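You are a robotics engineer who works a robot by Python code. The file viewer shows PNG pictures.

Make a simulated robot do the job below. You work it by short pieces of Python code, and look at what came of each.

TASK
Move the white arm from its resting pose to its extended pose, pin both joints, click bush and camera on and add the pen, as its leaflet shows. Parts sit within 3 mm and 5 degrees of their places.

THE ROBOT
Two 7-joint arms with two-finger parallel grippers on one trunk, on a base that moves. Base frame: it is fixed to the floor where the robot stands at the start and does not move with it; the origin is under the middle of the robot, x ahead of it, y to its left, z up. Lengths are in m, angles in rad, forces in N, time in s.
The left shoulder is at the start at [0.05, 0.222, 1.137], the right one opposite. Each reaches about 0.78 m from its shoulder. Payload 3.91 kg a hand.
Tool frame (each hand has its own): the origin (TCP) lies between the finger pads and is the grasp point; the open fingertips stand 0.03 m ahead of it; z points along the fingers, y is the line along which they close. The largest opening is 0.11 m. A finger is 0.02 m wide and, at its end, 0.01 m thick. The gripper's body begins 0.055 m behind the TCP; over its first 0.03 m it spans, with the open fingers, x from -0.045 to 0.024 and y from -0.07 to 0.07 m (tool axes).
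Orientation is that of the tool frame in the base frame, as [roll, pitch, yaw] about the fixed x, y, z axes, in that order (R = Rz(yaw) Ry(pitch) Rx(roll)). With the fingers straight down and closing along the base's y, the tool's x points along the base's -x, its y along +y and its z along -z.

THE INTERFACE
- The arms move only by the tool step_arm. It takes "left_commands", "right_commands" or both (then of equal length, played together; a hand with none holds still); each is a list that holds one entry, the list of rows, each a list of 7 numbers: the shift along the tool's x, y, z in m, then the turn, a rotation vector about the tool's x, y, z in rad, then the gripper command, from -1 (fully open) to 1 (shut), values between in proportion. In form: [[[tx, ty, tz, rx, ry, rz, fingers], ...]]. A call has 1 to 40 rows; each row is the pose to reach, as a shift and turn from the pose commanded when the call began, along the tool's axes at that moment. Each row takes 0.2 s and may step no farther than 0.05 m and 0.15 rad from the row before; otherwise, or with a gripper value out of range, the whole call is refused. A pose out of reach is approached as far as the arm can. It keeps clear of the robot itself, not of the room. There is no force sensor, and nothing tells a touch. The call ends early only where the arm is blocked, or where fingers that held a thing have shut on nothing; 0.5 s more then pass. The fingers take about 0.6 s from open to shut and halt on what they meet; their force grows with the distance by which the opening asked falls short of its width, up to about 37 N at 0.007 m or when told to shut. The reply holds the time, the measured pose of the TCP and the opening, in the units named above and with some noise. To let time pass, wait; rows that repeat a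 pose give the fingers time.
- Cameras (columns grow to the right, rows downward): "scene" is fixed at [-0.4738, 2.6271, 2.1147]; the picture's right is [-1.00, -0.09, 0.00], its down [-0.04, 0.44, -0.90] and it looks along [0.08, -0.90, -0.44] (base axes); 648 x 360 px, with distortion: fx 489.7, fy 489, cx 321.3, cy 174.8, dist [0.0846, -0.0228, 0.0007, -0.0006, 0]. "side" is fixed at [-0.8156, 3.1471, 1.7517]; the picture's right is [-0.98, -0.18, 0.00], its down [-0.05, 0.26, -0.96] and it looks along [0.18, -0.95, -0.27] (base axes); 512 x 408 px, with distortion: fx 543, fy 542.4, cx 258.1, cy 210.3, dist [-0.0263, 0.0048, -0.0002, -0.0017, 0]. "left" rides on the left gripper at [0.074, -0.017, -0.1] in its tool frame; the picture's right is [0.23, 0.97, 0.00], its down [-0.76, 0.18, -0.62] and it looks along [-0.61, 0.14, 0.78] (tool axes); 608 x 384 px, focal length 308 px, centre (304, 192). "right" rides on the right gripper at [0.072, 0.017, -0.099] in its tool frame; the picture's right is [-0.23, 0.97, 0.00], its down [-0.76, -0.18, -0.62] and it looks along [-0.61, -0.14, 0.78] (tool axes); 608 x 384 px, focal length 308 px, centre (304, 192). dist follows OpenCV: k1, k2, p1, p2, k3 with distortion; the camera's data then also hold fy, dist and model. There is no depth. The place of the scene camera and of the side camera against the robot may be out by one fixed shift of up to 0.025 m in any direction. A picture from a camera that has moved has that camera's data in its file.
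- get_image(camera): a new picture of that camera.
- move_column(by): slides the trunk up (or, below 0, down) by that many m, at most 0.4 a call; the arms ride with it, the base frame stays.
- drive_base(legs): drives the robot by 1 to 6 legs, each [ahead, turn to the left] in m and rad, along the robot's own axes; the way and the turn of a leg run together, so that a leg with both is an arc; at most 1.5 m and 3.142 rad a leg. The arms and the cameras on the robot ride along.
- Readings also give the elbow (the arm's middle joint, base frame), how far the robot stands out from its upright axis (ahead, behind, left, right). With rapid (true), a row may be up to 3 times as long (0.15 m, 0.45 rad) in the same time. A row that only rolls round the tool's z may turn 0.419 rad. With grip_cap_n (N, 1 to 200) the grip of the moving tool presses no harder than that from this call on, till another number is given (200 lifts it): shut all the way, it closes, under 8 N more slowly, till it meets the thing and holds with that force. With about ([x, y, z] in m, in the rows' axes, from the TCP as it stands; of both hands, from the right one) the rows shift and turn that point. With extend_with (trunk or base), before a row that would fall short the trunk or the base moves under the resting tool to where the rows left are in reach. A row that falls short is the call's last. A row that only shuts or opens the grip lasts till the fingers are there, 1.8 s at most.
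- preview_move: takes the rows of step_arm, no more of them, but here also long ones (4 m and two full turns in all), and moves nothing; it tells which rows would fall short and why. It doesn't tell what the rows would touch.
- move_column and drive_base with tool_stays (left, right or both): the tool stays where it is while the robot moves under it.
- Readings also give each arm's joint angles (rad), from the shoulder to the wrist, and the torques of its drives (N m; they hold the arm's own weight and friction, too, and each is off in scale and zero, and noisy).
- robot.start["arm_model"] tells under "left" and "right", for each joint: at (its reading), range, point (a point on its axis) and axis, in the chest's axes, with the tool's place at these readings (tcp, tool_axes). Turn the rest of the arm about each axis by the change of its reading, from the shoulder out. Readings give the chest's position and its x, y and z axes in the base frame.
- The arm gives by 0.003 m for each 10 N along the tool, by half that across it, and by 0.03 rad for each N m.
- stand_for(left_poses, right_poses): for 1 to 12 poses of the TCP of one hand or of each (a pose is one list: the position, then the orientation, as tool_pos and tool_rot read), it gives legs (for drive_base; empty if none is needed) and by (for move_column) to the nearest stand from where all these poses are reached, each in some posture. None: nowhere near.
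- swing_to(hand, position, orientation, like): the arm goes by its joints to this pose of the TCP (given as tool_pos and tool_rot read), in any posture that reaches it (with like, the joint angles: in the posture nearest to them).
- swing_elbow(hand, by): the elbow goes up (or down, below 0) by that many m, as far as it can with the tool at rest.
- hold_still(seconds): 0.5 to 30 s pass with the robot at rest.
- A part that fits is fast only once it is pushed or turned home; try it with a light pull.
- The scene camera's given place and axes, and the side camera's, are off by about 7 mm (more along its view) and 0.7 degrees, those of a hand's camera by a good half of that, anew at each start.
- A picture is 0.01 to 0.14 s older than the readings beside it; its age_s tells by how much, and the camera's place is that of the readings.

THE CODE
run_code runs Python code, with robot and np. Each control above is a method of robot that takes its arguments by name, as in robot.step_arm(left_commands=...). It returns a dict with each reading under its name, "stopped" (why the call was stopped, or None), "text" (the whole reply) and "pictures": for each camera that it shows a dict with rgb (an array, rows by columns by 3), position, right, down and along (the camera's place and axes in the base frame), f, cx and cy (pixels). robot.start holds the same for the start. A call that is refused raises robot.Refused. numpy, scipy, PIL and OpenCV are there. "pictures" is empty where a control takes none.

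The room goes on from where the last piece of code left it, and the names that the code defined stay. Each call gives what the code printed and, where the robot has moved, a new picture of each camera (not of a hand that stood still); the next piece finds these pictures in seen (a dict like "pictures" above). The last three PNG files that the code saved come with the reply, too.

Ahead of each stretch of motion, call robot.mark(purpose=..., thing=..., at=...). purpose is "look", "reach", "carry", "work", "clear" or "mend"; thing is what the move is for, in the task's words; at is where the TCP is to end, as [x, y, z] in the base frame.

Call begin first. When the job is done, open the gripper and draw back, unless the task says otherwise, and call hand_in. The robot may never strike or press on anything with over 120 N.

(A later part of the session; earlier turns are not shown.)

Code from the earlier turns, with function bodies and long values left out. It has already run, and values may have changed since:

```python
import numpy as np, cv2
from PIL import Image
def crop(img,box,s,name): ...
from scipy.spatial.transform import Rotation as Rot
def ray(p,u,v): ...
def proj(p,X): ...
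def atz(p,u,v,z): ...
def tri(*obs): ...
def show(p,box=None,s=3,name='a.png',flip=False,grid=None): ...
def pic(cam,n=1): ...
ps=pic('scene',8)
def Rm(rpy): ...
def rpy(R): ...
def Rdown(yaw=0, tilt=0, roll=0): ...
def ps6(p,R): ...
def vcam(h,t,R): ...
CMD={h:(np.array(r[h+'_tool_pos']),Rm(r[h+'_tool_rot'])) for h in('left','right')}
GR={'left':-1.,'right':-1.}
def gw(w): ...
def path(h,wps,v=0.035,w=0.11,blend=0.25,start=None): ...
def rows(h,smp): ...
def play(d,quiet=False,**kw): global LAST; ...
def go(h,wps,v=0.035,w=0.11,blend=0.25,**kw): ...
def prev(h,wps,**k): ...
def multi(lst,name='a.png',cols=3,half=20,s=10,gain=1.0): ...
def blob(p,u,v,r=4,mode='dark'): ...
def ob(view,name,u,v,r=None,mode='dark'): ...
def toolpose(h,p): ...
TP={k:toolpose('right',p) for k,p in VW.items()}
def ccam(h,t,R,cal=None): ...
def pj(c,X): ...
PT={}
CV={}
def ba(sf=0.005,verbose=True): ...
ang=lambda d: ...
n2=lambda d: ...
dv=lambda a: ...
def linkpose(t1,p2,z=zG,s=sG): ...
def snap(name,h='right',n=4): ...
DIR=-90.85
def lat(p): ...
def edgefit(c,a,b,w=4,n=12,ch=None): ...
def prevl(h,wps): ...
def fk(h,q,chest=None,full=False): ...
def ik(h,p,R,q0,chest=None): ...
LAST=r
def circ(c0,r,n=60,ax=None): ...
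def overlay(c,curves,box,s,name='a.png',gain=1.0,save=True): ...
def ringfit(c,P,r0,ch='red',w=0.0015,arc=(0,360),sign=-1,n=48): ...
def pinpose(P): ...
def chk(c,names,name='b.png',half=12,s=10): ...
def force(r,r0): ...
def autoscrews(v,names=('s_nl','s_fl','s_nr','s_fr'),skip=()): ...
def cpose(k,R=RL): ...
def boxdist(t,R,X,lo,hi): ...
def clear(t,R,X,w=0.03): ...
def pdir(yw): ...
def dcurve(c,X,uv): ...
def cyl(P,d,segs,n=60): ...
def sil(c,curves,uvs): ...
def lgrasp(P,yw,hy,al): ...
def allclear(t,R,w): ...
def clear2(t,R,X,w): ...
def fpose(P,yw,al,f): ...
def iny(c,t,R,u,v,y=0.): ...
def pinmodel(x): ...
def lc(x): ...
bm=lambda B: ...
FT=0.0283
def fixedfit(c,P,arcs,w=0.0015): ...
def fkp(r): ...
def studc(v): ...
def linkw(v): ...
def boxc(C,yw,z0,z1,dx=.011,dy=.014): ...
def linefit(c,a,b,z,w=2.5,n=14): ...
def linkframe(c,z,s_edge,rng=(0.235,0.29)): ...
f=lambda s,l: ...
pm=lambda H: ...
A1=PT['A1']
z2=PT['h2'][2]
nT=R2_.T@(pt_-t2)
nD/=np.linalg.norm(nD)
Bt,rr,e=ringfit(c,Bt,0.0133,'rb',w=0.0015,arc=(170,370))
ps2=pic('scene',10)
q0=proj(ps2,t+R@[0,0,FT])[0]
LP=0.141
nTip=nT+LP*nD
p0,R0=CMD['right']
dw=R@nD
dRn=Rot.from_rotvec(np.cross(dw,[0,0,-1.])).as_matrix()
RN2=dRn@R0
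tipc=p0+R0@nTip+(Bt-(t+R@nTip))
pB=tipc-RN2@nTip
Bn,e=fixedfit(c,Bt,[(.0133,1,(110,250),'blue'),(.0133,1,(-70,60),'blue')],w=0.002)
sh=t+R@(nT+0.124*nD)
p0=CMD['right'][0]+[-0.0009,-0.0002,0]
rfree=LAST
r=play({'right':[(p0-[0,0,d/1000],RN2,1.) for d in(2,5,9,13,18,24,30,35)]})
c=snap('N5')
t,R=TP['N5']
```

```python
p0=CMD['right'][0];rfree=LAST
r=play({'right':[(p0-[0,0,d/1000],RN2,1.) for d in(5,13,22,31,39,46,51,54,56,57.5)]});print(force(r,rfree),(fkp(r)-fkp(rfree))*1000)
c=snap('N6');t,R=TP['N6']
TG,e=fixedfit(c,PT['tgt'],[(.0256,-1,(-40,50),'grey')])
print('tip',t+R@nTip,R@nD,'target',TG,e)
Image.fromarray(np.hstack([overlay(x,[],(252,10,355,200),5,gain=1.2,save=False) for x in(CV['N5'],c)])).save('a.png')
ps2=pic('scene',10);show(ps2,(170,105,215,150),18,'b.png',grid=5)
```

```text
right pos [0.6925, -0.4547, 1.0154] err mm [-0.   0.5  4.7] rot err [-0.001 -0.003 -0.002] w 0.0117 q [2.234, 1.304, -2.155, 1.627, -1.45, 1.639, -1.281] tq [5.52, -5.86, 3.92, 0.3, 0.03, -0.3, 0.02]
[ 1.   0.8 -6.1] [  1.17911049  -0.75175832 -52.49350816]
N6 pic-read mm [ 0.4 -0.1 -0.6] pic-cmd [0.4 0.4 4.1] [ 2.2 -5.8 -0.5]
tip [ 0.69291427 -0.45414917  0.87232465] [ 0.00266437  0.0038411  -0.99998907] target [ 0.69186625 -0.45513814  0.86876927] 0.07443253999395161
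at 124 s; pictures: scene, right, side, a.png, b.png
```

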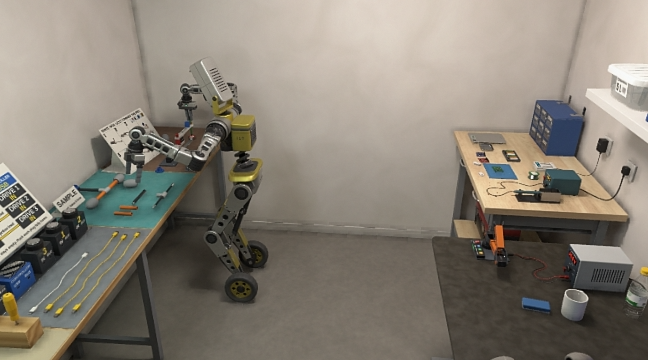

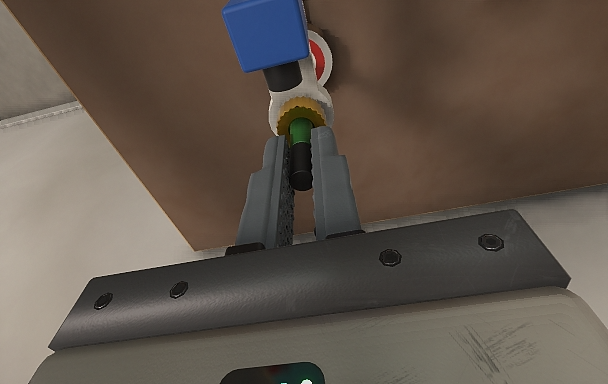

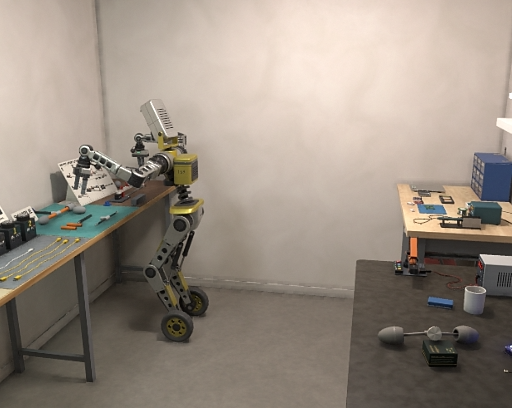

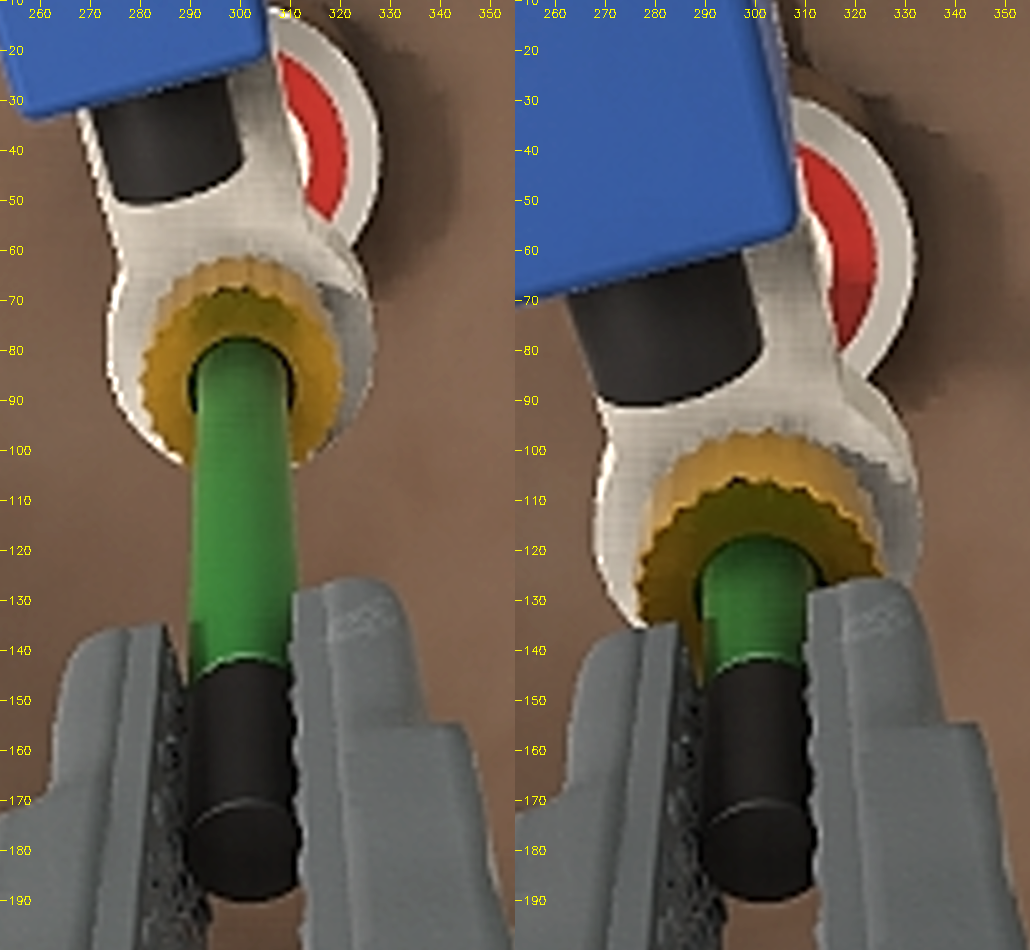

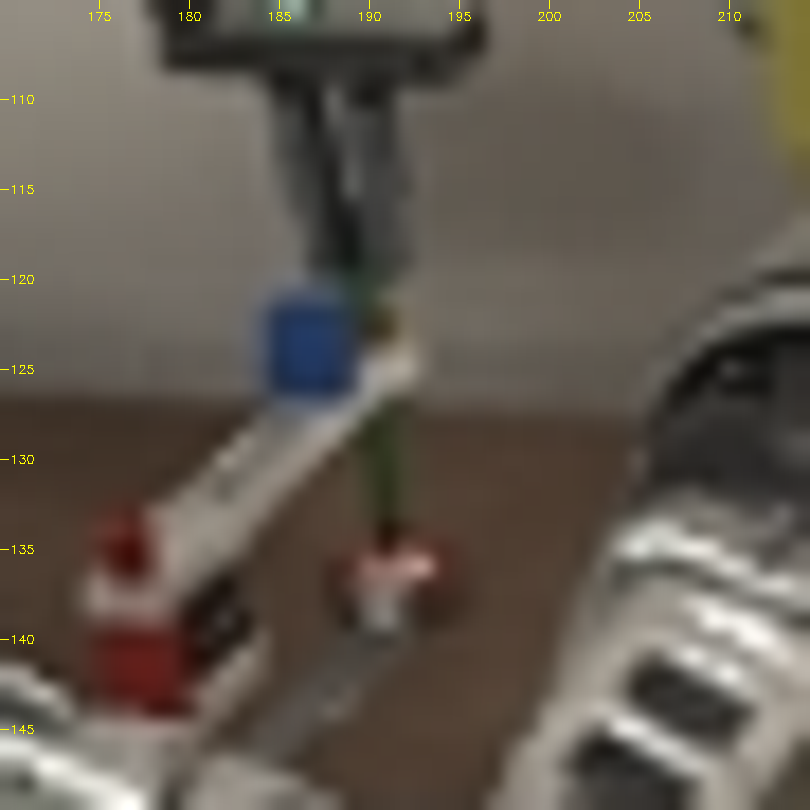

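```python
p0=CMD['right'][0]+[0,0,0.004];g=gw(0.04);a=p0+[0,0,0.045]
GR['right']=g
for e,Re in(((0.575,-0.40,1.085),Rdown(-5,18)),((0.585,-0.40,1.085),Rdown(-15,12)),((0.60,-0.38,1.10),Rdown(-25,6))):
    sm=[(p0,RN2,1.),(p0,RN2,g),(p0+[0,0,.002],RN2,g)]+path('right',[(a+[0,0,0.012],RN2,gw(0.06)),(e,Re,-1.)],v=0.028,start=(p0+[0,0,.002],RN2),blend=0.15)
    pr=robot.preview_move(right_commands=[rows('right',sm)]);print(pr['text'])
    if 'every row' in pr['text']:
        pen2=np.linspace([0.6925,-0.4545,0.97],[0.6925,-0.4545,1.014],10)
        print([round(clear2(p,R,pen2,(1-gg)*.055)-.006,3) for p,R,gg in sm[1:]])
        robot.mark(purpose="clear",thing="pen",at=list(e))
        r=play({'right':sm});break
c=snap('F1',n=6)
show(c,(195,60,420,245),5,'a.png',flip=True)
```

```text
every row is in reach
[np.float64(0.014), np.float64(0.014), np.float64(0.016), np.float64(0.021), np.float64(0.033), np.float64(0.031), np.float64(0.03), np.float64(0.031), np.float64(0.035), np.float64(0.042), np.float64(0.051), np.float64(0.061), np.float64(0.073), np.float64(0.085), np.float64(0.097), np.float64(0.101), np.float64(0.104), np.float64(0.106), np.float64(0.107)]
right pos [0.5752, -0.3993, 1.0867] err mm [0.2 0.7 1.7] rot err [0.001 0.    0.002] w 0.1084 q [2.562, 1.765, -1.909, 2.264, -1.473, 1.915, -2.525] tq [2.96, -7.64, 3.87, -0.58, -0.2, -0.31, 0.03]
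F1 pic-read mm [ 0.1 -1.4 -2.8] pic-cmd [ 0.3 -0.7 -1.1] [1.2 3.9 3.6]
at 128 s; pictures: scene, right, side, a.png
```

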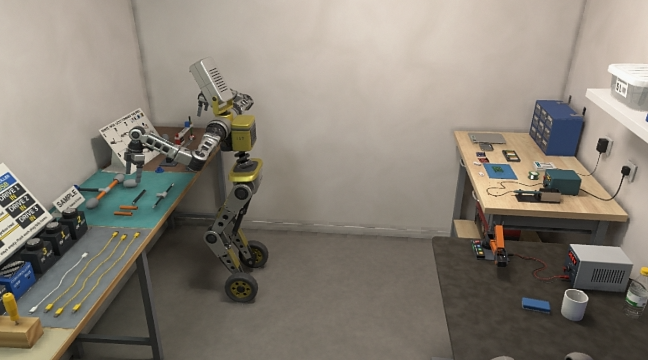

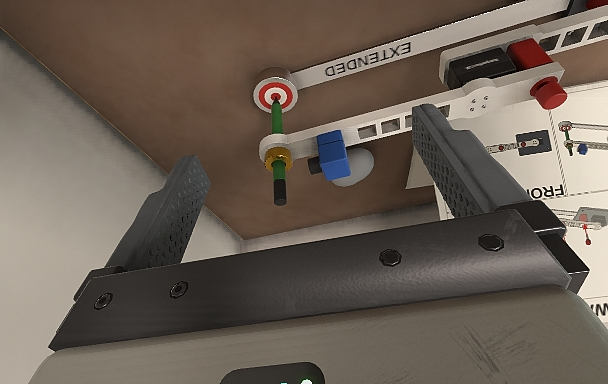

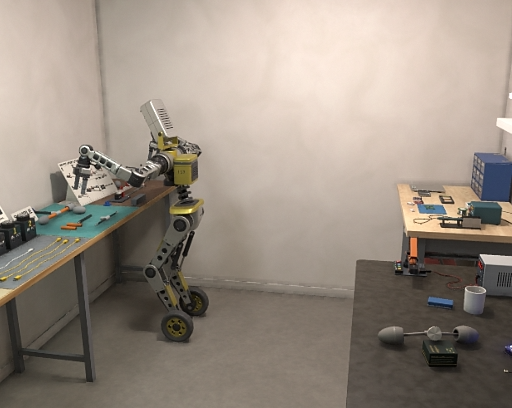

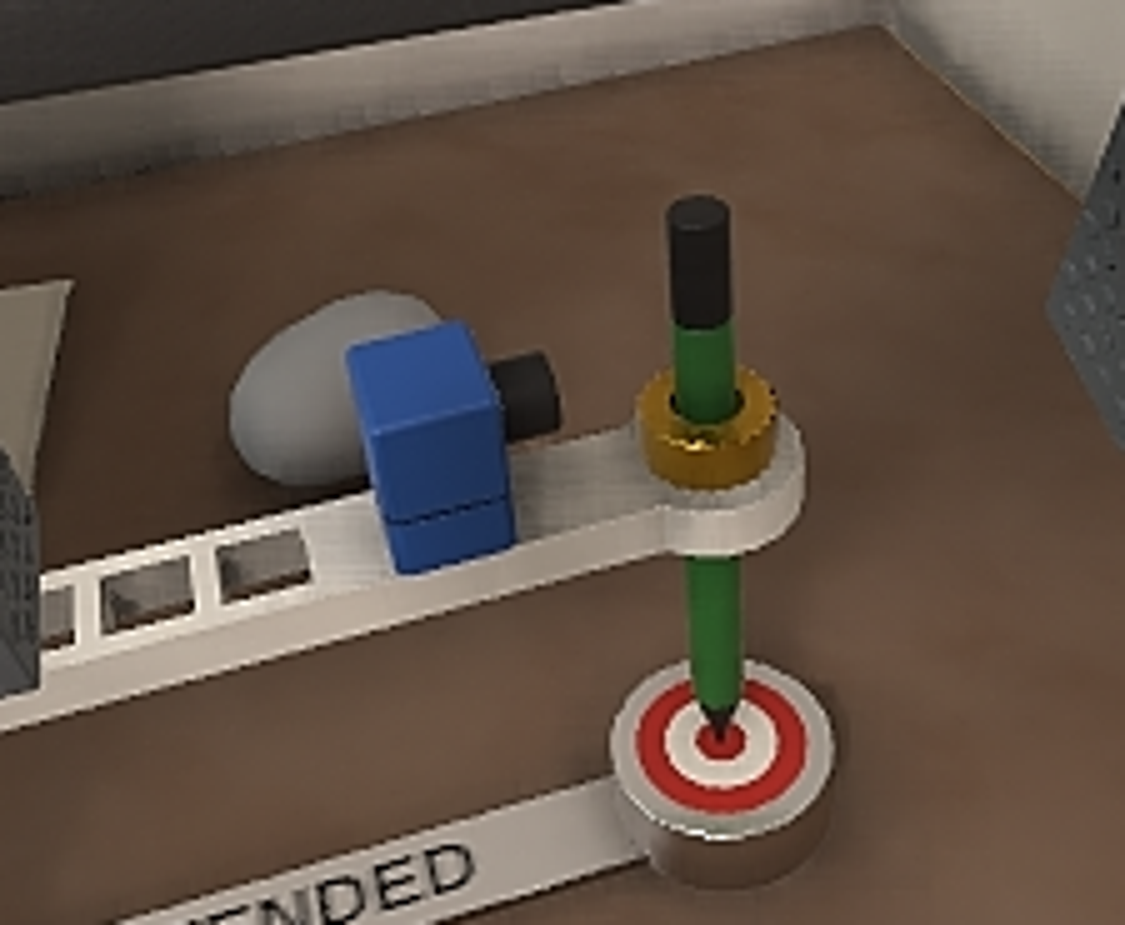

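```python
c=CV['F1'];tz=PT['tgt'][2]
TG,rr,e=ringfit(c,PT['tgt'],0.019,'rg',arc=(40,320),w=.002);tip=atz(c,275.4,96.6,tz);print('tip-target mm',((tip-TG)*1000).round(1))
f=lambda s,l,z:np.array([*(A1+s*dv(DIR)+l*dv(DIR+90))[:2],z])
a=overlay(c,boxc(f(.335,0,0),DIR,z2,z2+.034,.011,.0135)+[np.array([f(.28,-.013,z2),f(.375,-.013,z2)]),circ(f(.39,0,z2),.0135)],(255,118,365,190),10,gain=1.2,save=False)
Image.fromarray(a).save('a.png')
overlay(c,[circ(PT['h2'],.0103),circ(PT['h2']+[0,0,.0185],.009)],(495,30,585,120),8,'b.png',1.2)
pe=pic('scene',8)
Image.fromarray(np.hstack([np.array(Image.fromarray(p['rgb']).crop((0,95,230,335)).resize((690,720),Image.LANCZOS)) for p in(ps,pe)])).save('c.png')
```

```text
tip-target mm [0.6 0.1 0. ]
at 128 s; pictures: a.png, b.png, c.png
```

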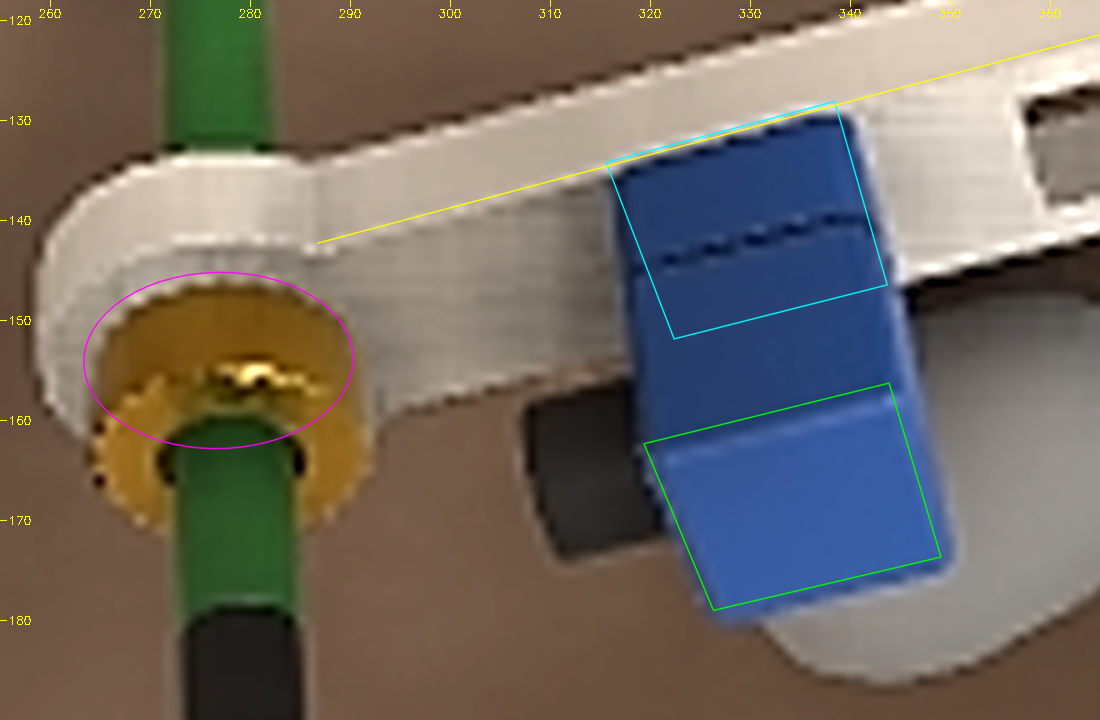

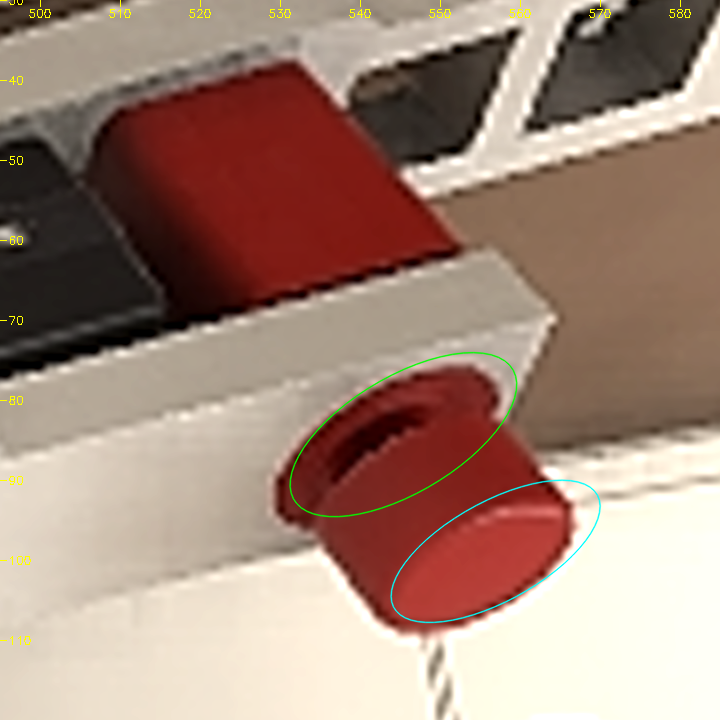

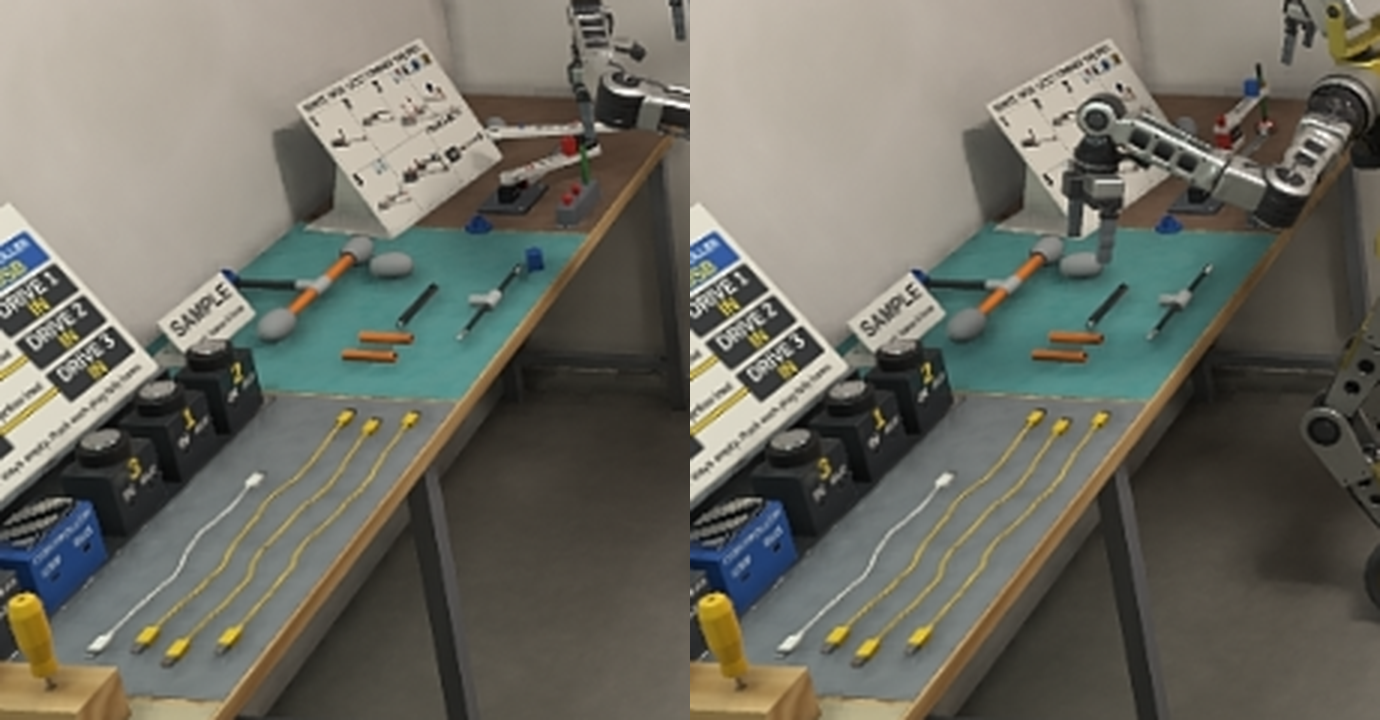

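Request:
hand_in()

```text
Handed in.
```

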